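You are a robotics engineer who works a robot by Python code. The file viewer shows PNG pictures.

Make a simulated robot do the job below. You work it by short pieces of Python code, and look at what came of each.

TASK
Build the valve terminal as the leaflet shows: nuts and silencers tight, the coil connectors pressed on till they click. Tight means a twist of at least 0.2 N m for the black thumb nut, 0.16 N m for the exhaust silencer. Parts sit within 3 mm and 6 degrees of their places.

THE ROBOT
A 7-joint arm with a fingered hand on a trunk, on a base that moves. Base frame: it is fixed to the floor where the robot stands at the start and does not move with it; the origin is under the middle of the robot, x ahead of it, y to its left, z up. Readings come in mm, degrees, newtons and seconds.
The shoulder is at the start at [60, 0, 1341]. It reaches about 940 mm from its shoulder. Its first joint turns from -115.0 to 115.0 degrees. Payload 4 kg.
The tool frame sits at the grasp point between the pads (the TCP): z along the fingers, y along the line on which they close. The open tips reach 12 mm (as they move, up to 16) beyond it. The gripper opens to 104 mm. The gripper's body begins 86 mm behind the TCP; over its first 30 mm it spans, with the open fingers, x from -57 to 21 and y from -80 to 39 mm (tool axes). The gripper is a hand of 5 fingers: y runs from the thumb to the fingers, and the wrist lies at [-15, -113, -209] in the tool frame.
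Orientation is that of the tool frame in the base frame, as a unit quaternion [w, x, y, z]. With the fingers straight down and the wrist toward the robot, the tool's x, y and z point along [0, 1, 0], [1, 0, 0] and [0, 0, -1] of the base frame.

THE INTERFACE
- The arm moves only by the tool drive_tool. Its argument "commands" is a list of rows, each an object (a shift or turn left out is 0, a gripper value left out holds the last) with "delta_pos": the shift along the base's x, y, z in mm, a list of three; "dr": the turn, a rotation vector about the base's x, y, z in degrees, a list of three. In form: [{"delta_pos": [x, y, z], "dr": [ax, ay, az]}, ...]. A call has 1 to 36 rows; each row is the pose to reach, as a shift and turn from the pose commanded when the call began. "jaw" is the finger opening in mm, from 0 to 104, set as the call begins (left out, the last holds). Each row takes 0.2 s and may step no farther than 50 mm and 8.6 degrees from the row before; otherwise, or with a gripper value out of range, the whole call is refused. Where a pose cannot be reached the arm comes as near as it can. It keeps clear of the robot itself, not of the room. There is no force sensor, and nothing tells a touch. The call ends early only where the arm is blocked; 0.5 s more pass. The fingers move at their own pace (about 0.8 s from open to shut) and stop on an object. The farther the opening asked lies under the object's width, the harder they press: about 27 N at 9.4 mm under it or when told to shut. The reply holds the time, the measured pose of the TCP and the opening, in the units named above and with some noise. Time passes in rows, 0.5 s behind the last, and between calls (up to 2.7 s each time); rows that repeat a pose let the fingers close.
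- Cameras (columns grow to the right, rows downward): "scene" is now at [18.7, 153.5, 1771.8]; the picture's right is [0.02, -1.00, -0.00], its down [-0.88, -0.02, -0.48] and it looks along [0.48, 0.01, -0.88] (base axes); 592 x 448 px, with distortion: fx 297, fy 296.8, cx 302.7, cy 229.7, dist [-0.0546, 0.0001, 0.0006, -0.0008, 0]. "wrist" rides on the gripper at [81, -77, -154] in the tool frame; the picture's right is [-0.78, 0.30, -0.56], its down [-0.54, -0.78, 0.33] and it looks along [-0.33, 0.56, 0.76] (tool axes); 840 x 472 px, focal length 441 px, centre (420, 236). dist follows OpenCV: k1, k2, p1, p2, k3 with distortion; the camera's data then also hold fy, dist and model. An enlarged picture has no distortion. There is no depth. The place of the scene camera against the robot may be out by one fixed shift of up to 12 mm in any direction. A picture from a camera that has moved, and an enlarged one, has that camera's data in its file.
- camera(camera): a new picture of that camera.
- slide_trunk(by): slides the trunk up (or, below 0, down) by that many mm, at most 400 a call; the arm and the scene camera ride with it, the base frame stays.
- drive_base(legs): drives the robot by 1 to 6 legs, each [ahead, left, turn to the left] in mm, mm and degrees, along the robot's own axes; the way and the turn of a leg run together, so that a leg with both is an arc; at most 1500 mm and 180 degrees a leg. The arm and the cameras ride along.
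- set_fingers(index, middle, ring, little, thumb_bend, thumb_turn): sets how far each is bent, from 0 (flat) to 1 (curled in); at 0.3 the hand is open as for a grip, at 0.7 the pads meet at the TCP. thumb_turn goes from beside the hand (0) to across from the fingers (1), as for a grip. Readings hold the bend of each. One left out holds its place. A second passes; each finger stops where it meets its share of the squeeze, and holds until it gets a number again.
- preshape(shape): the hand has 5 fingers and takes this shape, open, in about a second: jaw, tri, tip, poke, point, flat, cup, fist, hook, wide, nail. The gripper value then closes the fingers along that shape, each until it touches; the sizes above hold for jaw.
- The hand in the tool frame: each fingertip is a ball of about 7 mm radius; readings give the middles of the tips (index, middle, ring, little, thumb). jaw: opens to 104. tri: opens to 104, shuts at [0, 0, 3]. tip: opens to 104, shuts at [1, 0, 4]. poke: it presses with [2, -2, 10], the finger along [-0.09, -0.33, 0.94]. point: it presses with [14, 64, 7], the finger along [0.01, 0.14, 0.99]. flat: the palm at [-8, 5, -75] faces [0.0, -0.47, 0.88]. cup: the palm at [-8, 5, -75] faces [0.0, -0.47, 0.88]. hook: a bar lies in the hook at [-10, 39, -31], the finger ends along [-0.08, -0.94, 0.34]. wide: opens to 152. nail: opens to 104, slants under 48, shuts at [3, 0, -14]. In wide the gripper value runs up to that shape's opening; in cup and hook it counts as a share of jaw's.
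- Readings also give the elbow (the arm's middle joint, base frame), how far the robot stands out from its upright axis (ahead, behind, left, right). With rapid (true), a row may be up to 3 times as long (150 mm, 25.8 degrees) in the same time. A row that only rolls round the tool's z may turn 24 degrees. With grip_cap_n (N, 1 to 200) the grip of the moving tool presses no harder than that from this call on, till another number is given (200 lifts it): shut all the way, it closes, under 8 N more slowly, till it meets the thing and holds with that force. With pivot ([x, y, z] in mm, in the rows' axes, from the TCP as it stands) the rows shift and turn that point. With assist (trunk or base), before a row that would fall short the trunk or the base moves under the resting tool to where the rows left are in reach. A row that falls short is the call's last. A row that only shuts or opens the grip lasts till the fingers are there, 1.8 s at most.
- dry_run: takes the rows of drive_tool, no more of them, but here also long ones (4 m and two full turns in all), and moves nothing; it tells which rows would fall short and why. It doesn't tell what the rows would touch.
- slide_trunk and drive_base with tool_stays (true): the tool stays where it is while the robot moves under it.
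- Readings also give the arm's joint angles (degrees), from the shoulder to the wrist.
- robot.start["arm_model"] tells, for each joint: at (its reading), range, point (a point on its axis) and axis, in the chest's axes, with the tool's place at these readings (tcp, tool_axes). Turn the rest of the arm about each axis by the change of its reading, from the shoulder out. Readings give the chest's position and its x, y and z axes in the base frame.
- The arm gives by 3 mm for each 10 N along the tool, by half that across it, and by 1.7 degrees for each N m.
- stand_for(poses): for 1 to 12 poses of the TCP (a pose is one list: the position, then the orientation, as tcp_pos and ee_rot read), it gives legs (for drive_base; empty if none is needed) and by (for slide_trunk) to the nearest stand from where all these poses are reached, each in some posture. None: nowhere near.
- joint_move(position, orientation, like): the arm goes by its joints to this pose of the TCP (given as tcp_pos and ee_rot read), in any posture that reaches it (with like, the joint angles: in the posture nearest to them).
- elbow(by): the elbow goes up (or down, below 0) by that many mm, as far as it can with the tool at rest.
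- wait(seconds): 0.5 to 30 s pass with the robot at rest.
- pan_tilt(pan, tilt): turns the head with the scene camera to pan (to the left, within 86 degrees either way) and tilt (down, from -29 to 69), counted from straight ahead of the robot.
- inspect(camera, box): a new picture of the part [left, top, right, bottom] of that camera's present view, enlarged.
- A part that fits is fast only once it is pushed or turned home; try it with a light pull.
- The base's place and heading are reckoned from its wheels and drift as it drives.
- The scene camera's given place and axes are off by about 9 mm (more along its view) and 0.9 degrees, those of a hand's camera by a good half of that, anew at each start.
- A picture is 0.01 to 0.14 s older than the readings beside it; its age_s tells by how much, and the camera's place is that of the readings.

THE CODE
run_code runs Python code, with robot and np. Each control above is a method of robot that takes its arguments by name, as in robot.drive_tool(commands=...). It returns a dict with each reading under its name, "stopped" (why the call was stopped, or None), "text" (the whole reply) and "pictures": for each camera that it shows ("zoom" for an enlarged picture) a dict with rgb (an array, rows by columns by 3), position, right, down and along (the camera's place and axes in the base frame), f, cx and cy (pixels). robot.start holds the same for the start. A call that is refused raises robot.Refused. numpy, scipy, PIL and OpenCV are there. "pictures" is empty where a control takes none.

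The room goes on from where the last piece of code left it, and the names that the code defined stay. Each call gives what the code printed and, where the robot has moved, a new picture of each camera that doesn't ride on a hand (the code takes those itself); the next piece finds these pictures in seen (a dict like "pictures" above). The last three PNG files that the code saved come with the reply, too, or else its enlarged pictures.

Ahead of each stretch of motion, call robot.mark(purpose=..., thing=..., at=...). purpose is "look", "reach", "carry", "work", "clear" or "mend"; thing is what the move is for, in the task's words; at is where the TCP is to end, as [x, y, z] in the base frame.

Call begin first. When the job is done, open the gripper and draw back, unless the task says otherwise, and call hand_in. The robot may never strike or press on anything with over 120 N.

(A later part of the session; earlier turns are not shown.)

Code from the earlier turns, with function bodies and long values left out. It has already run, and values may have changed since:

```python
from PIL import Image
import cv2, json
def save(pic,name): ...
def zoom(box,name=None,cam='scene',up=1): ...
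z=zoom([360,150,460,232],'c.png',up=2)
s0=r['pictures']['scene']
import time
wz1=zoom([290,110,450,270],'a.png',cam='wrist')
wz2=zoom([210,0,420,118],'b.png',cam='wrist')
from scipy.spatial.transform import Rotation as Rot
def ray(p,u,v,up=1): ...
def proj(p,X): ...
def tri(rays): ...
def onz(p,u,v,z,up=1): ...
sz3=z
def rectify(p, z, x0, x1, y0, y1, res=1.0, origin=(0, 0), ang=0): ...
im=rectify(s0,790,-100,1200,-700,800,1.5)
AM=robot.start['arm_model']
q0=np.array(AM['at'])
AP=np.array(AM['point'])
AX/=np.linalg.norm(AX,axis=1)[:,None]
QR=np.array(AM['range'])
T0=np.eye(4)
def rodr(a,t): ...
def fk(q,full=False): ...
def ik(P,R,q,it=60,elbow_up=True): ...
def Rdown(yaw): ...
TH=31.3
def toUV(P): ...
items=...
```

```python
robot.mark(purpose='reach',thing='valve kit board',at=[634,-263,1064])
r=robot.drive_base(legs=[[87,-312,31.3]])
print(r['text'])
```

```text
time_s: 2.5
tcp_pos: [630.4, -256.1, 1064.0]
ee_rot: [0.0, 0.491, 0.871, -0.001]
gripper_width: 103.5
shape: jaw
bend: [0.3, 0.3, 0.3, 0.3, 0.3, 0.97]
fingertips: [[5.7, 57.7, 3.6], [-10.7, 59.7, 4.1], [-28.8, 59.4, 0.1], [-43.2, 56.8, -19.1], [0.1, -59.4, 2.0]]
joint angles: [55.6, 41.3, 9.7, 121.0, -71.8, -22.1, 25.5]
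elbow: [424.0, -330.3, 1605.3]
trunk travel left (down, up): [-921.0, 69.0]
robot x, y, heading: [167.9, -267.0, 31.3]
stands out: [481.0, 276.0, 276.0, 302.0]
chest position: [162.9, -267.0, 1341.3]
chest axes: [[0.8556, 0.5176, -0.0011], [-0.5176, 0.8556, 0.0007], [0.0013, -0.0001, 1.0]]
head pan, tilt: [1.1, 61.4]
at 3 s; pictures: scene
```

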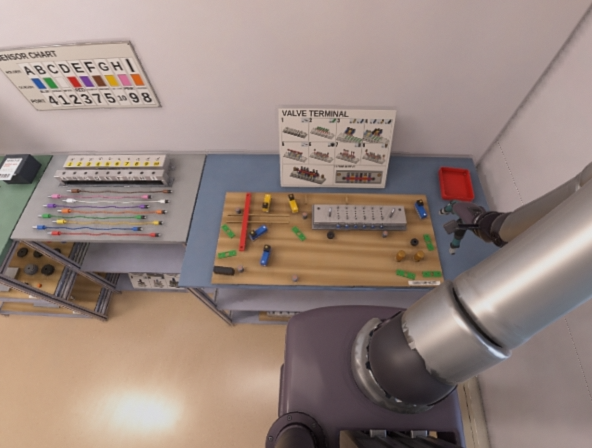

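```python
import pickle,os
ST={'r':r}
def mosaic(cam,box,k=6):
    W,H=(592,448) if cam=='scene' else (840,472)
    tw,th=W/k,H/k
    l,t,rr,b=box
    nx=max(1,int(np.ceil((rr-l-tw)/(tw*0.9)))+1); ny=max(1,int(np.ceil((b-t-th)/(th*0.9)))+1)
    xs=np.linspace(l,max(l,rr-tw),nx); ys=np.linspace(t,max(t,b-th),ny)
    tiles=[]
    for y in ys:
        for x in xs:
            x0=min(int(round(x)),W-int(tw)); y0=min(int(round(y)),H-int(th))
            rep=robot.inspect(camera=cam,box=[x0,y0,x0+int(tw),y0+int(th)])
            tiles.append(rep['pictures']['zoom'])
    f=float(np.median([z['f'] for z in tiles]))
    ext=np.array([[-z['cx']/z['f'],-z['cy']/z['f'],(z['rgb'].shape[1]-z['cx'])/z['f'],(z['rgb'].shape[0]-z['cy'])/z['f']] for z in tiles])
    cx=-ext[:,0].min()*f; cy=-ext[:,1].min()*f
    w=int(round(ext[:,2].max()*f+cx)); h=int(round(ext[:,3].max()*f+cy))
    acc=np.zeros((h,w,3),np.float32); wt=np.zeros((h,w),np.float32)
    for z in tiles:
        s=f/z['f']
        M=np.array([[s,0,cx-0.5-s*(z['cx']-0.5)],[0,s,cy-0.5-s*(z['cy']-0.5)]])
        hh,ww=z['rgb'].shape[:2]
        wy=np.minimum(np.arange(hh)+1,hh-np.arange(hh)).clip(0,20); wx=np.minimum(np.arange(ww)+1,ww-np.arange(ww)).clip(0,20)
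        m=cv2.warpAffine(np.outer(wy,wx).astype(np.float32),M,(w,h))
        im=cv2.warpAffine(np.asarray(z['rgb']).astype(np.float32),M,(w,h),borderMode=cv2.BORDER_REPLICATE)
        acc+=im*m[...,None]; wt+=m
    out={k_:np.mean([z[k_] for z in tiles],0) for k_ in('position','right','down','along')}
    out.update(rgb=(acc/np.maximum(wt,1e-6)[...,None]).clip(0,255).astype(np.uint8),f=f,cx=cx-0.5,cy=cy-0.5,cam=cam,state={k_:v for k_,v in ST['r'].items() if k_ not in('pictures','text')},spread=np.std([z['position'] for z in tiles],0))
    return out
t=time.time()
S1=mosaic('scene',[205,185,450,292]); print(time.time()-t,S1['rgb'].shape,S1['f'],S1['spread'])
save(S1,'a.png')
t=time.time()
W1=mosaic('wrist',[0,0,840,472],k=3); print(time.time()-t,W1['rgb'].shape,W1['f'],W1['spread'])
save(W1,'b.png')
```

```text
5.086873531341553 (654, 1484, 3) 1782.3 [0. 0. 0.]
14.53298306465149 (1416, 2520, 3) 1322.1 [0. 0. 0.]
at 3 s; pictures: a.png
```

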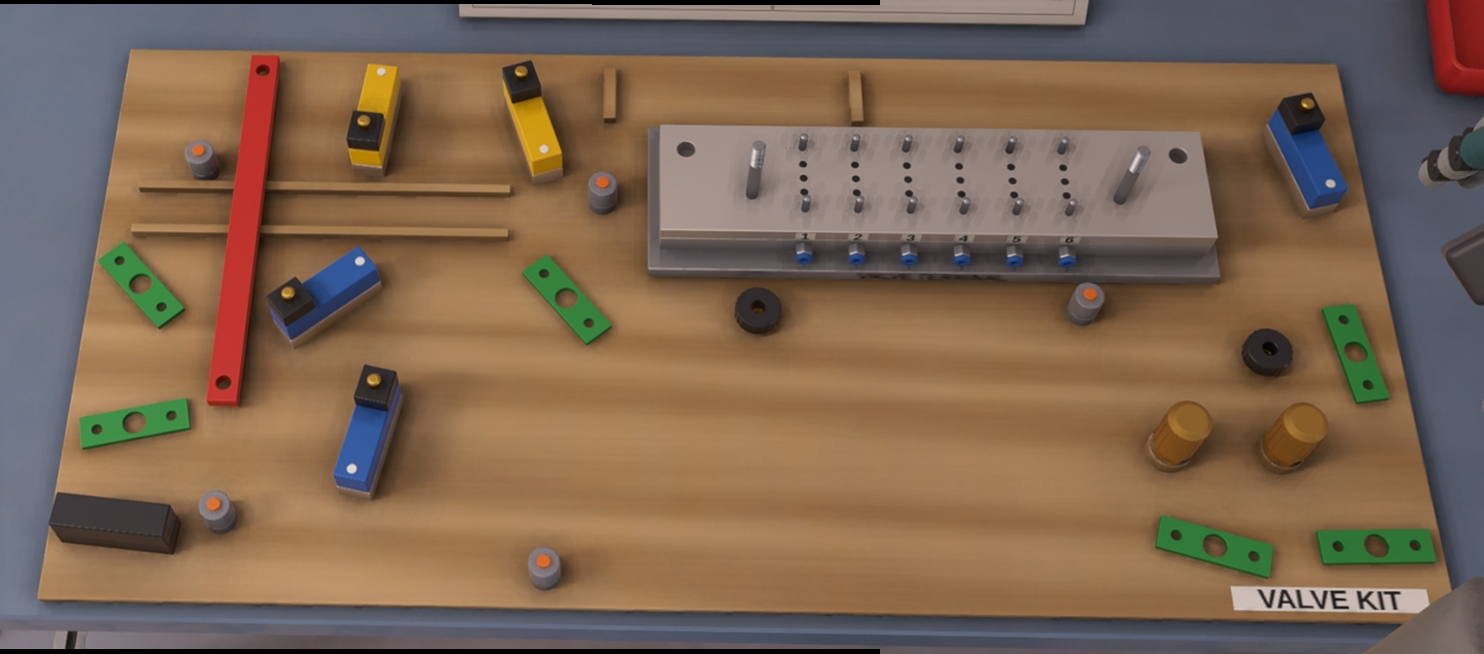

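View /workdir/runs/start0/b.png

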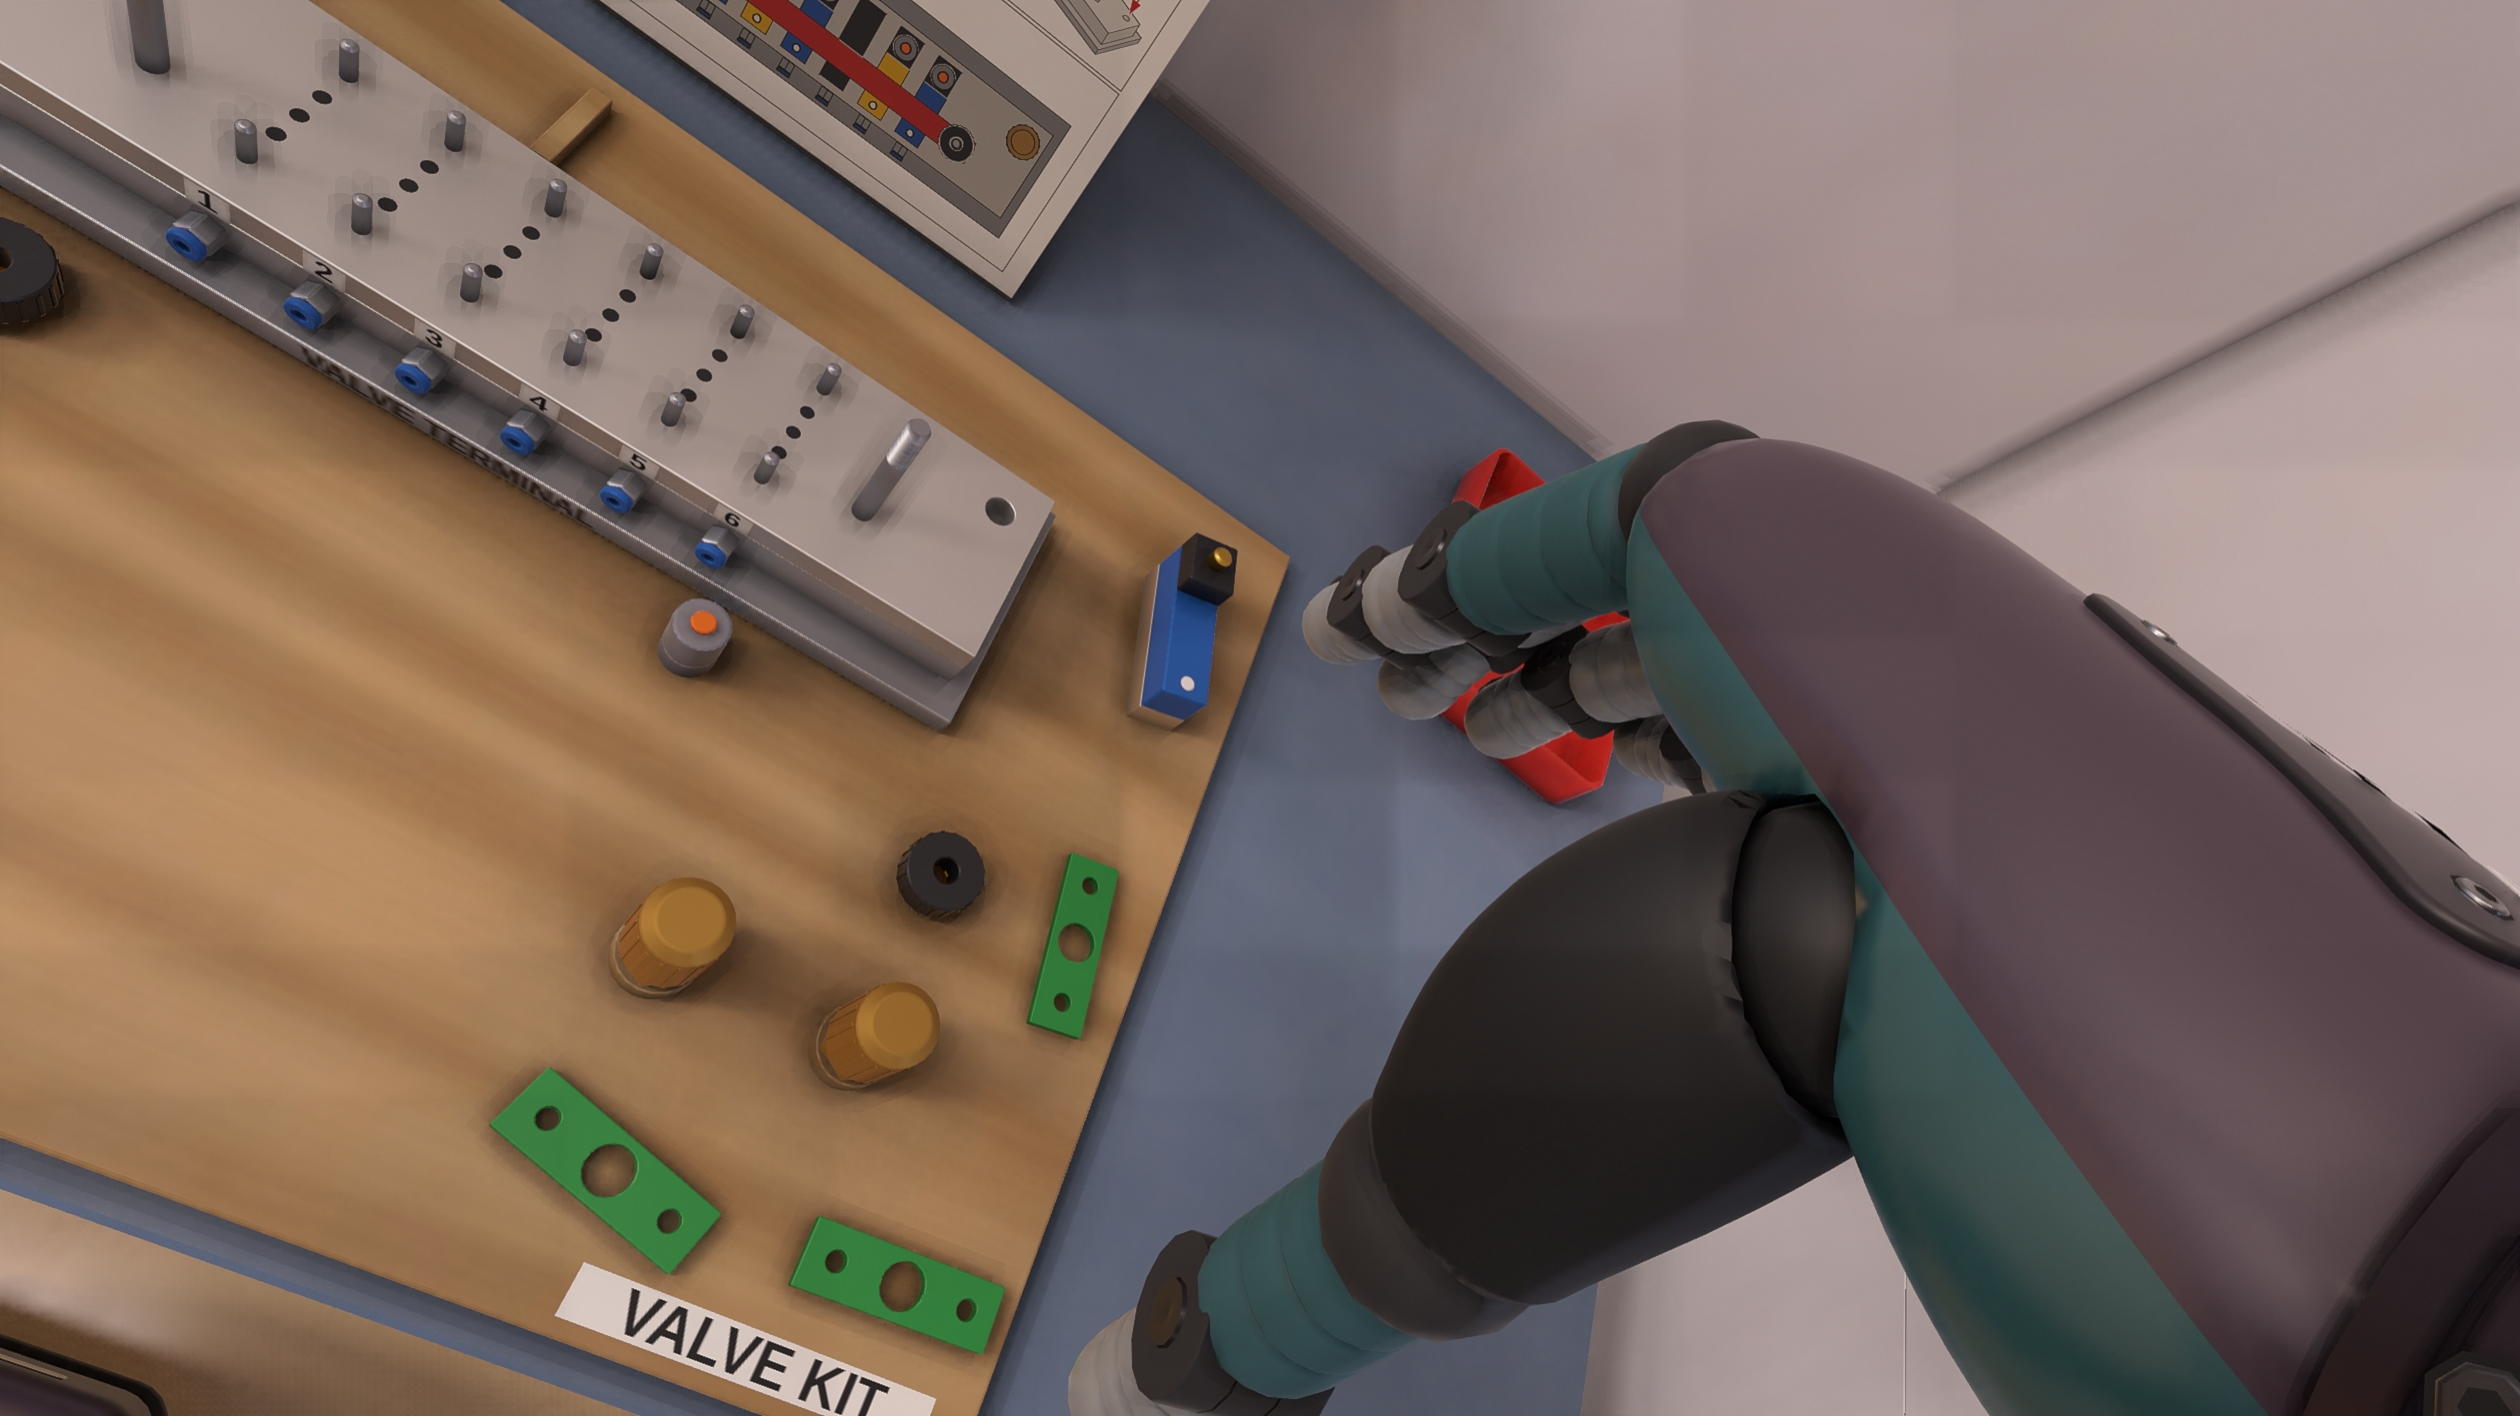

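```python
robot.mark(purpose='reach',thing='gasket',at=[630,-256,1064])
r=robot.slide_trunk(by=-200,tool_stays=True); print(r['text'])
r=robot.preshape(shape='nail'); print(r['text']); ST['r']=r
S2=mosaic('scene',[180,140,480,262]); save(S2,'a.png')
w=robot.camera(camera='wrist')['pictures']['wrist']; save(w,'b.png')
```

```text
time_s: 6.0
tcp_pos: [630.1, -257.0, 1066.4]
ee_rot: [0.001, 0.491, 0.871, 0.0]
gripper_width: 103.5
shape: jaw
bend: [0.3, 0.3, 0.3, 0.3, 0.3, 0.97]
fingertips: [[5.7, 57.7, 3.6], [-10.7, 59.7, 4.1], [-28.8, 59.4, 0.1], [-43.2, 56.8, -19.1], [0.1, -59.4, 2.0]]
joint angles: [47.4, 10.0, 0.3, 117.6, -131.0, -35.6, 96.3]
elbow: [275.0, -254.2, 1487.0]
trunk travel left (down, up): [-721.0, 269.0]
robot x, y, heading: [168.1, -267.2, 31.3]
stands out: [480.0, 276.0, 276.0, 298.0]
chest position: [164.2, -266.3, 1143.5]
chest axes: [[0.8556, 0.5176, -0.0007], [-0.5176, 0.8556, 0.0], [0.0006, 0.0004, 1.0]]
head pan, tilt: [1.1, 61.4]
time_s: 6.9
tcp_pos: [629.2, -255.7, 1064.4]
ee_rot: [0.0, 0.491, 0.871, -0.001]
gripper_width: 97.7
shape: nail
bend: [0.31, 0.9, 0.93, 0.92, 0.33, 0.97]
fingertips: [[0.6, 57.7, 1.6], [-8.6, -3.5, -42.4], [-24.9, -7.5, -51.8], [-36.4, -9.0, -53.6], [0.1, -59.4, 2.0]]
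joint angles: [47.4, 10.1, 0.3, 117.7, -130.8, -35.5, 96.0]
elbow: [272.8, -253.6, 1484.3]
trunk travel left (down, up): [-721.0, 269.0]
robot x, y, heading: [168.1, -267.2, 31.3]
stands out: [471.0, 276.0, 276.0, 298.0]
chest position: [164.2, -266.3, 1143.5]
chest axes: [[0.8556, 0.5176, -0.0007], [-0.5176, 0.8556, 0.0], [0.0006, 0.0003, 1.0]]
head pan, tilt: [1.1, 61.4]
at 9 s; pictures: scene, a.png, b.png
```

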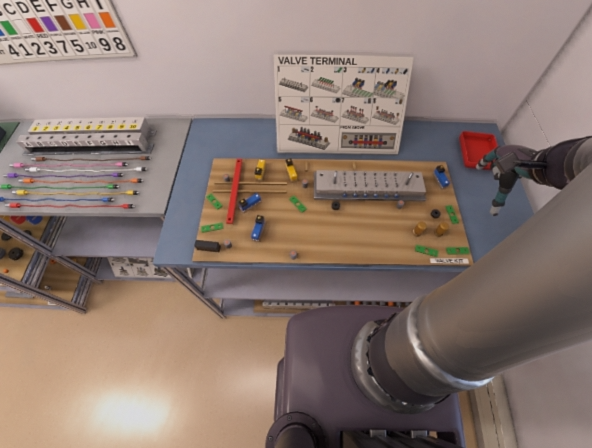

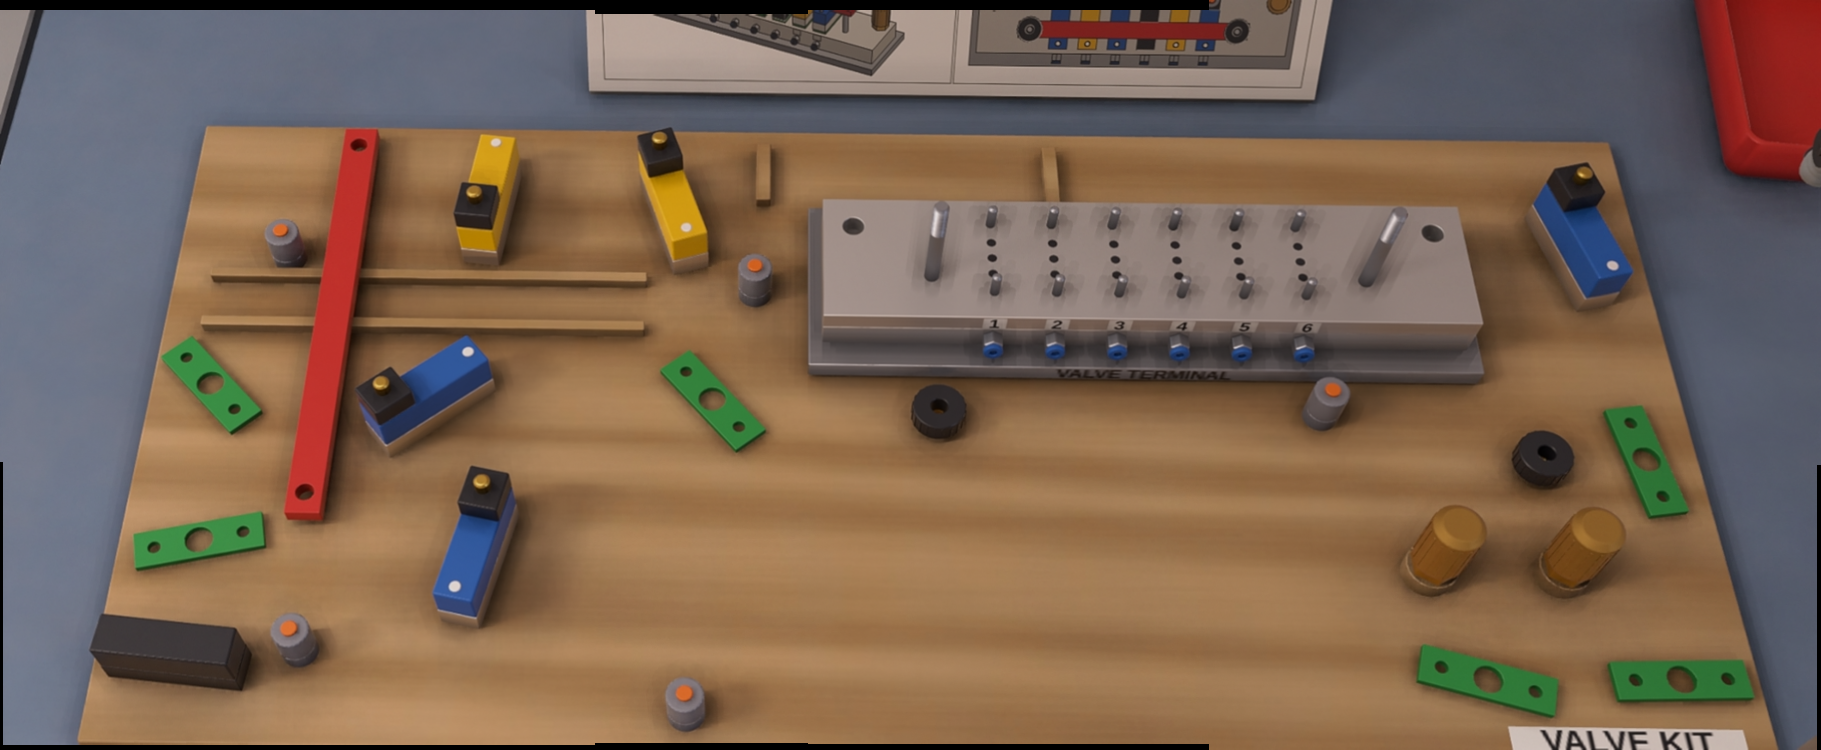

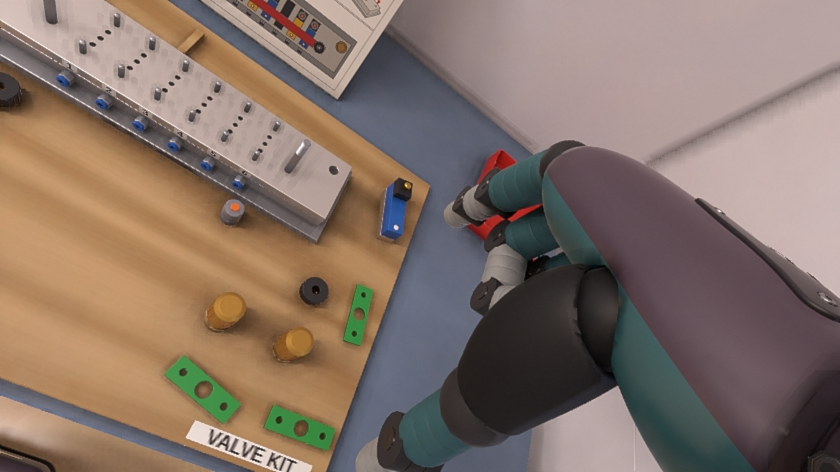

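```python
c_,s_=np.cos(np.radians(TH)),np.sin(np.radians(TH))
RT=np.array([[c_,s_,0],[-s_,c_,0],[0,0,1]])  # base -> table frame
def toT(p):
    if p.get('T'): return p
    q=dict(p)
    for k in('position','right','down','along'): q[k]=RT@np.array(p[k],float)
    R=np.stack([q['right'],q['down'],q['along']],1); U_,_,Vt=np.linalg.svd(R); R=U_@Vt
    q['right'],q['down'],q['along']=R.T; q['T']=True
    return q
def toolT(st):
    w,x,y,z=st['ee_rot']; return RT@np.array(st['tcp_pos']),RT@Rot.from_quat([x,y,z,w]).as_matrix()
S1,S2,W1=toT(S1),toT(S2),toT(W1)
def chan(rgb,kind):
    a=rgb.astype(np.float32); R,G,B=a[...,0],a[...,1],a[...,2]; s=R+G+B+15
    if kind=='dark': return -(R+G+B)/3
    if kind=='green': return (G-np.maximum(R,B))/s*255
    if kind=='hole': return -(G-R)/s*255
    if kind=='white': return np.minimum(np.minimum(R,G),B)
    if kind=='orange': return (R-B)/s*255
    if kind=='blue': return (B-R)/s*255
def blob(p,u,v,rad,kind,info=False):
    H,W=p['rgb'].shape[:2]
    for it in range(2):
        n=int(rad*2.0+3); x0,y0=int(round(u))-n,int(round(v))-n
        if x0<0 or y0<0 or x0+2*n+1>W or y0+2*n+1>H: return None
        c=cv2.GaussianBlur(chan(p['rgb'][y0:y0+2*n+1,x0:x0+2*n+1],kind),(0,0),0.7)
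        K=4; c=cv2.resize(c,None,fx=K,fy=K,interpolation=cv2.INTER_CUBIC)
        yy,xx=np.mgrid[:c.shape[0],:c.shape[1]]; xx=(xx+0.5)/K-0.5+x0; yy=(yy+0.5)/K-0.5+y0
        d=np.hypot(xx-u,yy-v)
        hi=np.percentile(c[d<rad*(0.9 if it==0 else 0.5)],80 if it==0 else 50); lo=np.percentile(c[(d>rad*1.3)&(d<rad*1.8)],40)
        m=(c>(hi+lo)/2).astype(np.uint8); nl,lab=cv2.connectedComponents(m)
        ids=lab[(d<rad)&(m>0)]
        if len(ids)==0: return None
        m=lab==np.bincount(ids).argmax()
        if m[0].any() or m[-1].any() or m[:,0].any() or m[:,-1].any(): return None
        u,v=xx[m].mean(),yy[m].mean()
    C=np.cov(np.stack([xx[m],yy[m]])); ev=np.sqrt(np.linalg.eigvalsh(C))*2
    fill=m.sum()/K/K/(np.pi*ev[0]*ev[1])
    return (u,v,ev,fill,hi-lo) if info else (u,v)
# hand-picked seeds in S2 and S1
seed={'gE':[(186,357),(210,383),(235,409)],'gF':[(154,547),(199,539),(243,531)],'gD':[(686,371),(712,399),(739,426)],'gA':[(1630,423),(1646,459),(1663,496)],'gB':[(1636,679),(1682,679),(1728,679)],'gC':[(1441,667),(1488,679),(1535,691)]}
seed1={'gE':[(119,260),(140,283),(161,307)],'gF':[(97,429),(134,422),(171,415)],'gD':[(544,273),(566,297),(589,322)],'gA':[(1343,319),(1355,351),(1368,384)],'gB':[(1338,545),(1376,545),(1415,545)],'gC':[(1176,535),(1215,545),(1254,556)]}
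seedw={'gA':[(1090,886),(1076,942),(1062,1002)],'gB':[(836,1261),(902,1286),(966,1309)],'gC':[(547,1118),(609,1170),(669,1221)]}
PICS={'S1':S1,'S2':S2,'W1':W1}; OBS=[]
def addobs(pn,name,u,v,rad,kind):
    b=blob(PICS[pn],u,v,rad,kind,True)
    if b is None or b[3]<0.985: print('skip',pn,name,b); return
    OBS.append((pn,name,b[0],b[1]))
for pn,sd,sc in(('S2',seed,6),('S1',seed1,5),('W1',seedw,11)):
    for g,l in sd.items():
        for i,(u,v) in enumerate(l): addobs(pn,f'{g}{i}',u,v,sc*(2.2 if i==1 else 1),'hole')
d2=[[(991,243),(992,258)],[(1053,243),(1054,259)],[(1114,244),(1116,259)],[(1175,245),(1177,260)],[(1236,245),(1239,261)],[(1298,246),(1300,261)]]
d1=[[(803,164),(803,178)],[(855,164),(856,179)],[(907,165),(909,180)],[(959,166),(961,180)],[(1011,166),(1013,181)],[(1063,167),(1065,181)]]
dw=[[(322,97),(299,115)],[(429,167),(408,185)],[(531,233),(512,252)],[(627,296),(611,315)],[(719,355),(704,375)],[(807,412),(793,432)]]
for pn,dd,sc in(('S2',d2,4.5),('S1',d1,4),('W1',dw,8)):
    for i in range(6):
        for j in range(2): addobs(pn,f'd{i+1}{"bm"[j]}',*dd[i][j],sc,'dark')
for n,a,b,c in [('wy1',(496,142),(381,72),None),('wy2',(686,227),(544,148),None),('wb1',(468,351),(360,261),None),('wb2',(455,586),(352,468),None),('wb3',(1612,265),(1330,183),(1187,683))]:
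    addobs('S2',n,*a,5.5,'white');addobs('S1',n,*b,4.5,'white')
    if c: addobs('W1',n,*c,7,'white')
for n,a,b,c in [('c1',(280,230),(198,150),None),('c2',(755,265),(602,182),None),('c3',(1333,389),(1090,294),(704,622)),('c4',(288,628),(213,504),None),('c5',(684,693),(543,561),None)]:
    addobs('S2',n,*a,8,'orange');addobs('S1',n,*b,6.5,'orange')
    if c: addobs('W1',n,*c,12,'orange')
names=sorted({o[1] for o in OBS})
for n in names:
    rs=[ray(PICS[o[0]],o[2],o[3]) for o in OBS if o[1]==n]
    if len(rs)>1:
        X,e=tri(rs);print(n,X,np.array(e))
P,R=toolT(W1['state']); print(R.T@(W1['position']-P), R.T@np.stack([W1['right'],W1['down'],W1['along']],1))
```

```text
c1 [623.42  98.66 822.44] [0.5 0.5]
c2 [ 604.88 -156.69  821.04] [0.39 0.39]
c3 [ 526.93 -452.26  822.36] [2.16 2.41 4.55]
c4 [387.6   62.13 818.7 ] [0.66 0.66]
c5 [ 358.17 -126.78  815.43] [0.42 0.42]
d1b [ 611.58 -281.57  827.52] [4.38 4.02 8.37]
d1m [ 601.48 -281.63  827.49] [4.33 3.92 8.23]
d2b [ 611.36 -313.82  828.31] [4.09 3.82 7.88]
d2m [ 601.24 -313.89  828.31] [4.01 3.74 7.73]
d3b [ 611.04 -345.98  829.19] [3.82 3.56 7.37]
d3m [ 600.92 -346.06  829.2 ] [3.7  3.52 7.2 ]
d4b [ 610.65 -378.07  830.21] [3.52 3.38 6.88]
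d4m [ 600.54 -378.13  830.23] [3.43 3.3  6.72]
d5b [ 610.19 -410.05  831.28] [3.18 3.2  6.36]
d5m [ 600.04 -410.1   831.41] [3.11 3.13 6.22]
d6b [ 609.51 -441.9   832.67] [2.87 3.01 5.86]
d6m [ 599.45 -441.95  832.68] [2.79 2.94 5.71]
gA0 [ 519.38 -606.5   809.36] [0.56 1.35 1.35]
gA1 [ 498.56 -610.49  808.05] [0.48 1.06 0.95]
gA2 [ 478.18 -614.85  805.92] [0.4  0.8  0.71]
gB0 [ 379.77 -582.97  797.61] [0.64 0.91 1.55]
gB1 [ 380.54 -605.11  797.57] [0.43 0.76 1.18]
gB2 [ 381.57 -627.43  797.24] [0.25 0.66 0.9 ]
gC0 [ 384.7  -491.72  796.74] [1.43 1.67 3.1 ]
gC1 [ 378.64 -512.95  796.98] [1.24 1.47 2.71]
gC2 [ 372.79 -534.29  797.03] [1.08 1.26 2.34]
gD0 [ 552.11 -121.06  796.51] [0.45 0.45]
gD1 [ 534.97 -135.31  796.52] [0.42 0.42]
gD2 [ 518.14 -149.53  796.29] [0.39 0.39]
gE0 [555.28 143.89 799.2 ] [0.58 0.58]
gE1 [539.38 128.79 798.82] [0.62 0.62]
gE2 [523.49 113.68 798.73] [0.62 0.62]
gF0 [441.64 141.87 797.13] [0.73 0.73]
gF1 [446.59 120.26 796.74] [0.71 0.71]
gF2 [451.68  98.81 796.53] [0.65 0.65]
wb1 [543.22  -9.9  826.31] [0.48 0.48]
wb2 [408.75 -15.45 823.73] [0.54 0.54]
wb3 [ 598.   -602.22  838.14] [0.86 2.52 3.32]
wy1 [681.56 -13.09 828.47] [0.45 0.45]
wy2 [ 625.34 -119.5   826.92] [0.39 0.39]
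[  81.84  -78.41 -154.74] [[-0.78 -0.53 -0.33]
 [ 0.3  -0.78  0.55]
 [-0.56  0.33  0.76]]
at 9 s; pictures: none, as the robot has not moved
```

```python
print(w['position'],w['right'],w['along'])
for i in range(3):
    w=robot.camera(camera='wrist'); print(w.keys()); w=w['pictures']['wrist']; print(w['position'],np.array2string(w['right'],precision=4),np.array2string(w['along'],precision=4))
H1=mosaic('scene',[465,135,575,222]); 
Image.fromarray(H1['rgb']).resize((H1['rgb'].shape[1]*2,H1['rgb'].shape[0]*2),Image.LANCZOS).save('a.png')
d=robot.dry_run(commands=[{'delta_pos':[0,0,-100],'dr':[0,0,50]},{'delta_pos':list(RT.T@[93,-64,-260]),'dr':[0,0,101]}]); print(d)
```

```text
[ 520.2 -228.2 1218.4] [ 0.66 -0.51  0.56] [ 0.65  0.   -0.76]
dict_keys(['stopped', 'text', 'taken', 'pictures'])
[ 520.2 -228.2 1218.3] [ 0.6551 -0.5104  0.5571] [ 0.6484  0.0012 -0.7613]
dict_keys(['stopped', 'text', 'taken', 'pictures'])
[ 520.2 -228.2 1218.3] [ 0.6551 -0.5104  0.5571] [ 0.6484  0.0012 -0.7613]
dict_keys(['stopped', 'text', 'taken', 'pictures'])
[ 520.2 -228.2 1218.3] [ 0.6551 -0.5104  0.5571] [ 0.6484  0.0012 -0.7613]
{'stopped': None, 'text': 'every row is in reach\nfingertips at the last pose, as now bent (base frame): [[703.0, -220.0, 802.0], [750.0, -259.0, 851.0], [765.0, -251.0, 859.0], [774.0, -244.0, 866.0], [782.0, -307.0, 802.0]]', 'every row is in reach': '', 'fingertips at the last pose, as now bent (base frame)': [[703.0, -220.0, 802.0], [750.0, -259.0, 851.0], [765.0, -251.0, 859.0], [774.0, -244.0, 866.0], [782.0, -307.0, 802.0]], 'pictures': {}}
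at 12 s; pictures: scene, a.png
```

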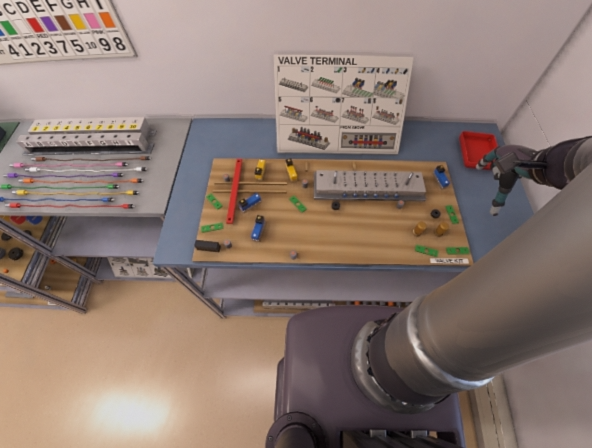

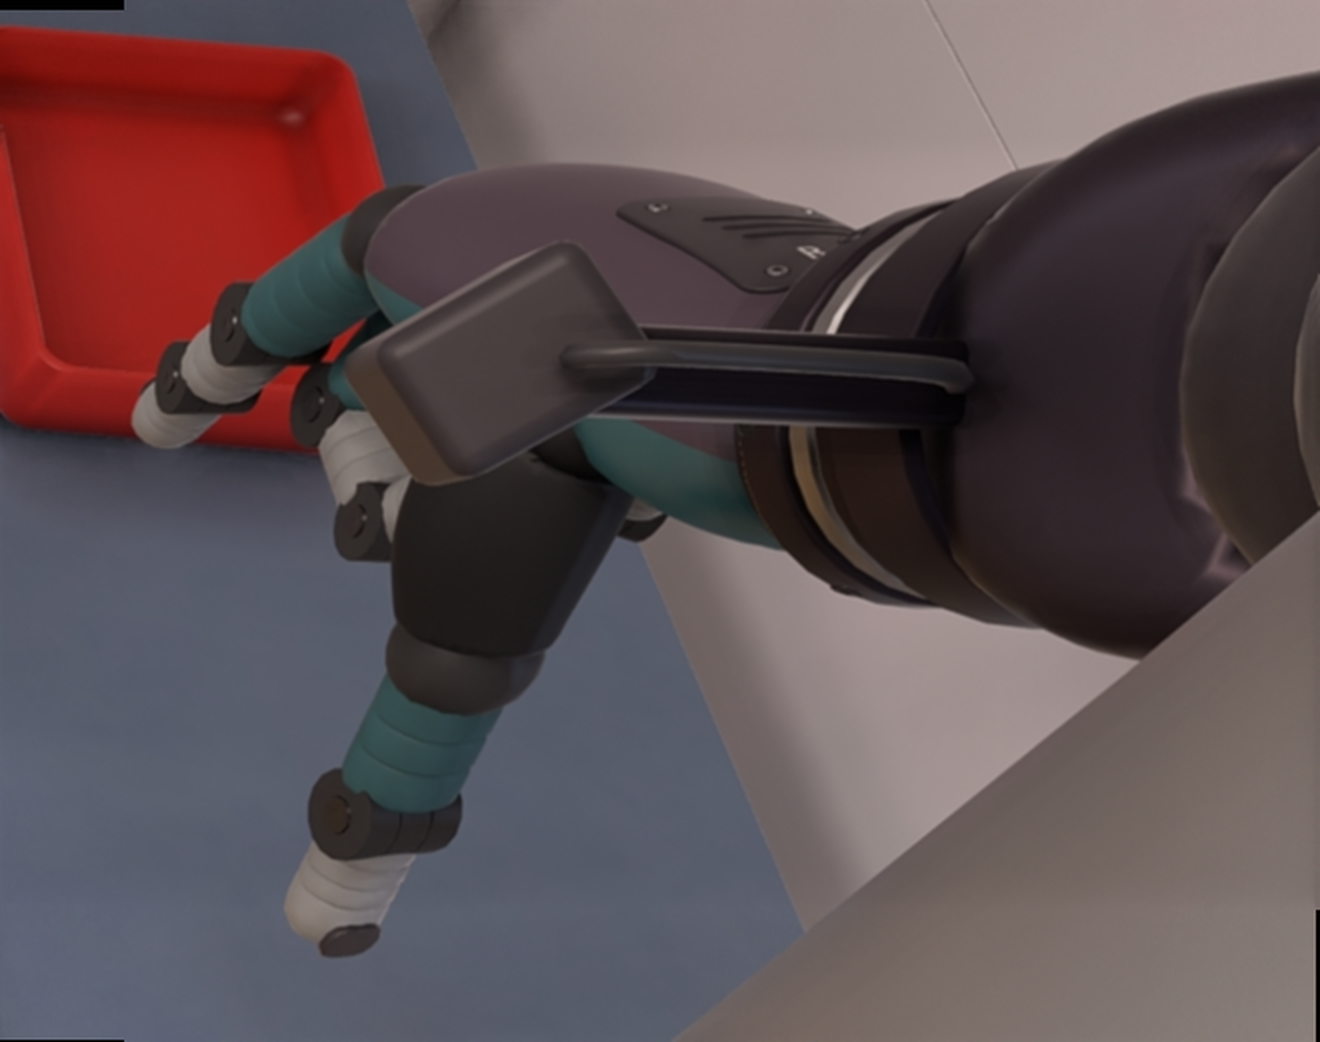

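```python
CMD={'p':RT@np.array([629.8,-256.1,1064.2]),'R':Rdown(-0.1),'yaw':0.0}
LOG=[]
def pose_R(yaw,tilt=None):
    R=Rdown(yaw)
    if tilt is not None: R=R@Rot.from_rotvec(np.radians(tilt)).as_matrix()   # tilt about tool axes
    return R
CMD['tilt']=np.zeros(3)
def plan(wps,v=40,w=8,blend=30,vend=None,acc=14):
    # wps: list of (p,yaw[,tilt]); returns samples [x,y,z,yaw,tx,ty,tz]
    pts=[np.r_[CMD['p'],CMD['yaw'],CMD['tilt']]]
    for wp in wps:
        pts.append(np.r_[wp[0],pts[-1][3] if wp[1] is None else wp[1],pts[-1][4:] if len(wp)<3 else wp[2]])
    def dist(a,b): 
        d=b-a; return max(np.linalg.norm(d[:3]),np.hypot(d[3],np.linalg.norm(d[4:]))*v/w)
    pp=[pts[0]]
    for a in pts[1:]:
        if dist(pp[-1],a)>1e-6: pp.append(a)
    pts=pp
    if len(pts)==1: return [pts[0]]
    dense=[pts[0]]
    for i in range(1,len(pts)-1):
        a,b,c=pts[i-1],pts[i],pts[i+1]; la,lc=dist(a,b),dist(b,c)
        s=b+(a-b)*min(0.5,blend/la); e=b+(c-b)*min(0.5,blend/lc)
        for t in np.linspace(0,1,12): dense.append((1-t)**2*s+2*t*(1-t)*b+t*t*e)
    dense.append(pts[-1]); dense=np.array(dense)
    S=np.r_[0,np.cumsum([dist(a,b) for a,b in zip(dense[:-1],dense[1:])])]; L=S[-1]
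    ss=np.linspace(0,L,400); ve=acc*0.35 if vend is None else vend
    vv=np.minimum(v,np.minimum(np.sqrt((acc*0.6)**2+2*acc*ss),np.sqrt(ve**2+2*acc*0.7*(L-ss))))
    tt=np.r_[0,np.cumsum(np.diff(ss)/(0.5*(vv[1:]+vv[:-1])))]; n=max(1,int(np.ceil(tt[-1]-1e-6)))
    sk=np.interp(np.linspace(0,tt[-1],n+1)[1:],tt,ss)
    return [np.array([np.interp(s,S,dense[:,j]) for j in range(7)]) for s in sk]
def rows_of(samples):
    rows=[]
    for s in samples:
        R=pose_R(s[3],s[4:]); dr=np.degrees(Rot.from_matrix(R@CMD['R'].T).as_rotvec())
        rows.append({'delta_pos':[float(x) for x in RT.T@(s[:3]-CMD['p'])],'dr':[float(x) for x in RT.T@dr]})
    return rows
def run(samples,jaw=None,cap=None,quiet=False,**kw):
    for i in range(0,len(samples),36):
        part=samples[i:i+36]; a=dict(commands=rows_of(part),**kw)
        if i==0 and jaw is not None: a['jaw']=float(jaw)
        if i==0 and cap is not None: a['grip_cap_n']=float(cap)
        r=robot.drive_tool(**a); ST['r']=r
        s=part[-1]; CMD.update(p=s[:3].copy(),yaw=s[3],tilt=s[4:].copy(),R=pose_R(s[3],s[4:]))
        P,R=toolT(r); LOG.append((r['time_s'],CMD['p'].copy(),CMD['R'].copy(),P,R,r['gripper_width'],r['fingertips'],r['shape']))
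        if not quiet or r['stopped']:
            print('t',r['time_s'],'cmd',CMD['p'],round(CMD['yaw'],1),'err',P-CMD['p'],np.degrees(Rot.from_matrix(R@CMD['R'].T).as_rotvec()),'jaw',r['gripper_width'],'tips',r['fingertips'][0],r['fingertips'][4],'q',np.round(r['joint angles']).astype(int))
        if r['stopped']: print('STOPPED',r['text']); raise RuntimeError('stopped')
    return r
def go(wps,jaw=None,cap=None,hold=0,quiet=False,**kw):
    s=plan(wps,**kw); s=s+[s[-1]]*hold
    return run(s,jaw,cap,quiet)
def dry(wps,**kw):
    s=plan(wps,**kw)
    if len(s)>36: s=[s[i] for i in np.linspace(0,len(s)-1,36).round().astype(int)]
    d=robot.dry_run(commands=rows_of(s)); return d['text'].split('fingertips at')[0]
def mark(purpose,thing,p): robot.mark(purpose=purpose,thing=thing,at=[float(x) for x in RT.T@np.array(p,float)])
def wpic(name,box=[0,0,840,472],k=3):
    p=toT(mosaic('wrist',box,k)); p['cmd']=(CMD['p'].copy(),CMD['R'].copy()); PICS[name]=p; return p
def show(p,name='a.png',box=None,scale=None,maxw=1400):
    im=p['rgb'] if isinstance(p,dict) else p
    if box is not None:
        x0,y0,x1,y1=[int(b) for b in box]; im=im[max(0,y0):y1,max(0,x0):x1]
    if scale is None: scale=min(1.0,maxw/im.shape[1])
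    if scale!=1: im=cv2.resize(im,None,fx=scale,fy=scale,interpolation=cv2.INTER_AREA if scale<1 else cv2.INTER_CUBIC)
    Image.fromarray(im).save(name); return scale
mark('reach','gasket',[498,-610,800])
r=go([([440,-560,960],35)],jaw=31); print(r['text'])
W2=wpic('W2'); show(W2,'a.png',scale=0.5)
r=go([([480,-595,890],75)])
W3=wpic('W3'); show(W3,'b.png',scale=0.5)
```

```text
t 14.3 cmd [ 440. -560.  960.] 35.0 err [-2.4   0.65  0.7 ] [-0.08  0.08 -0.31] jaw 31.6 tips [1.5, 23.0, -14.1] [2.3, -23.1, -14.3] q [  52   35    6  103 -132  -48   63]
time_s: 14.3
tcp_pos: [664.5, -250.6, 960.7]
ee_rot: [0.0, 0.208, 0.978, -0.001]
gripper_width: 31.6
shape: nail
bend: [0.7, 0.93, 0.95, 0.96, 0.5, 1.0]
fingertips: [[1.5, 23.0, -14.1], [-8.9, -3.6, -47.5], [-25.5, -7.1, -54.4], [-35.8, -8.8, -62.6], [2.3, -23.1, -14.3]]
joint angles: [52.1, 35.0, 5.6, 102.7, -132.5, -48.0, 63.1]
elbow: [403.4, -307.9, 1430.4]
joints allow a turn about the tool's z of: [50.0, -270.0]
trunk travel left (down, up): [-721.0, 269.0]
robot x, y, heading: [168.1, -267.2, 31.3]
stands out: [495.0, 276.0, 276.0, 374.0]
chest position: [163.9, -267.3, 1141.6]
chest axes: [[0.8556, 0.5176, -0.001], [-0.5176, 0.8556, 0.0005], [0.0011, 0.0001, 1.0]]
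head pan, tilt: [1.1, 61.4]
t 16.3 cmd [ 480. -595.  890.] 75.0 err [-2.04 -0.94  0.3 ] [ 0.2   0.17 -0.32] jaw 31.6 tips [1.5, 23.0, -14.1] [2.3, -23.1, -14.3] q [  43   58   -2   72 -145  -74   43]
at 16 s; pictures: scene, a.png, b.png
```

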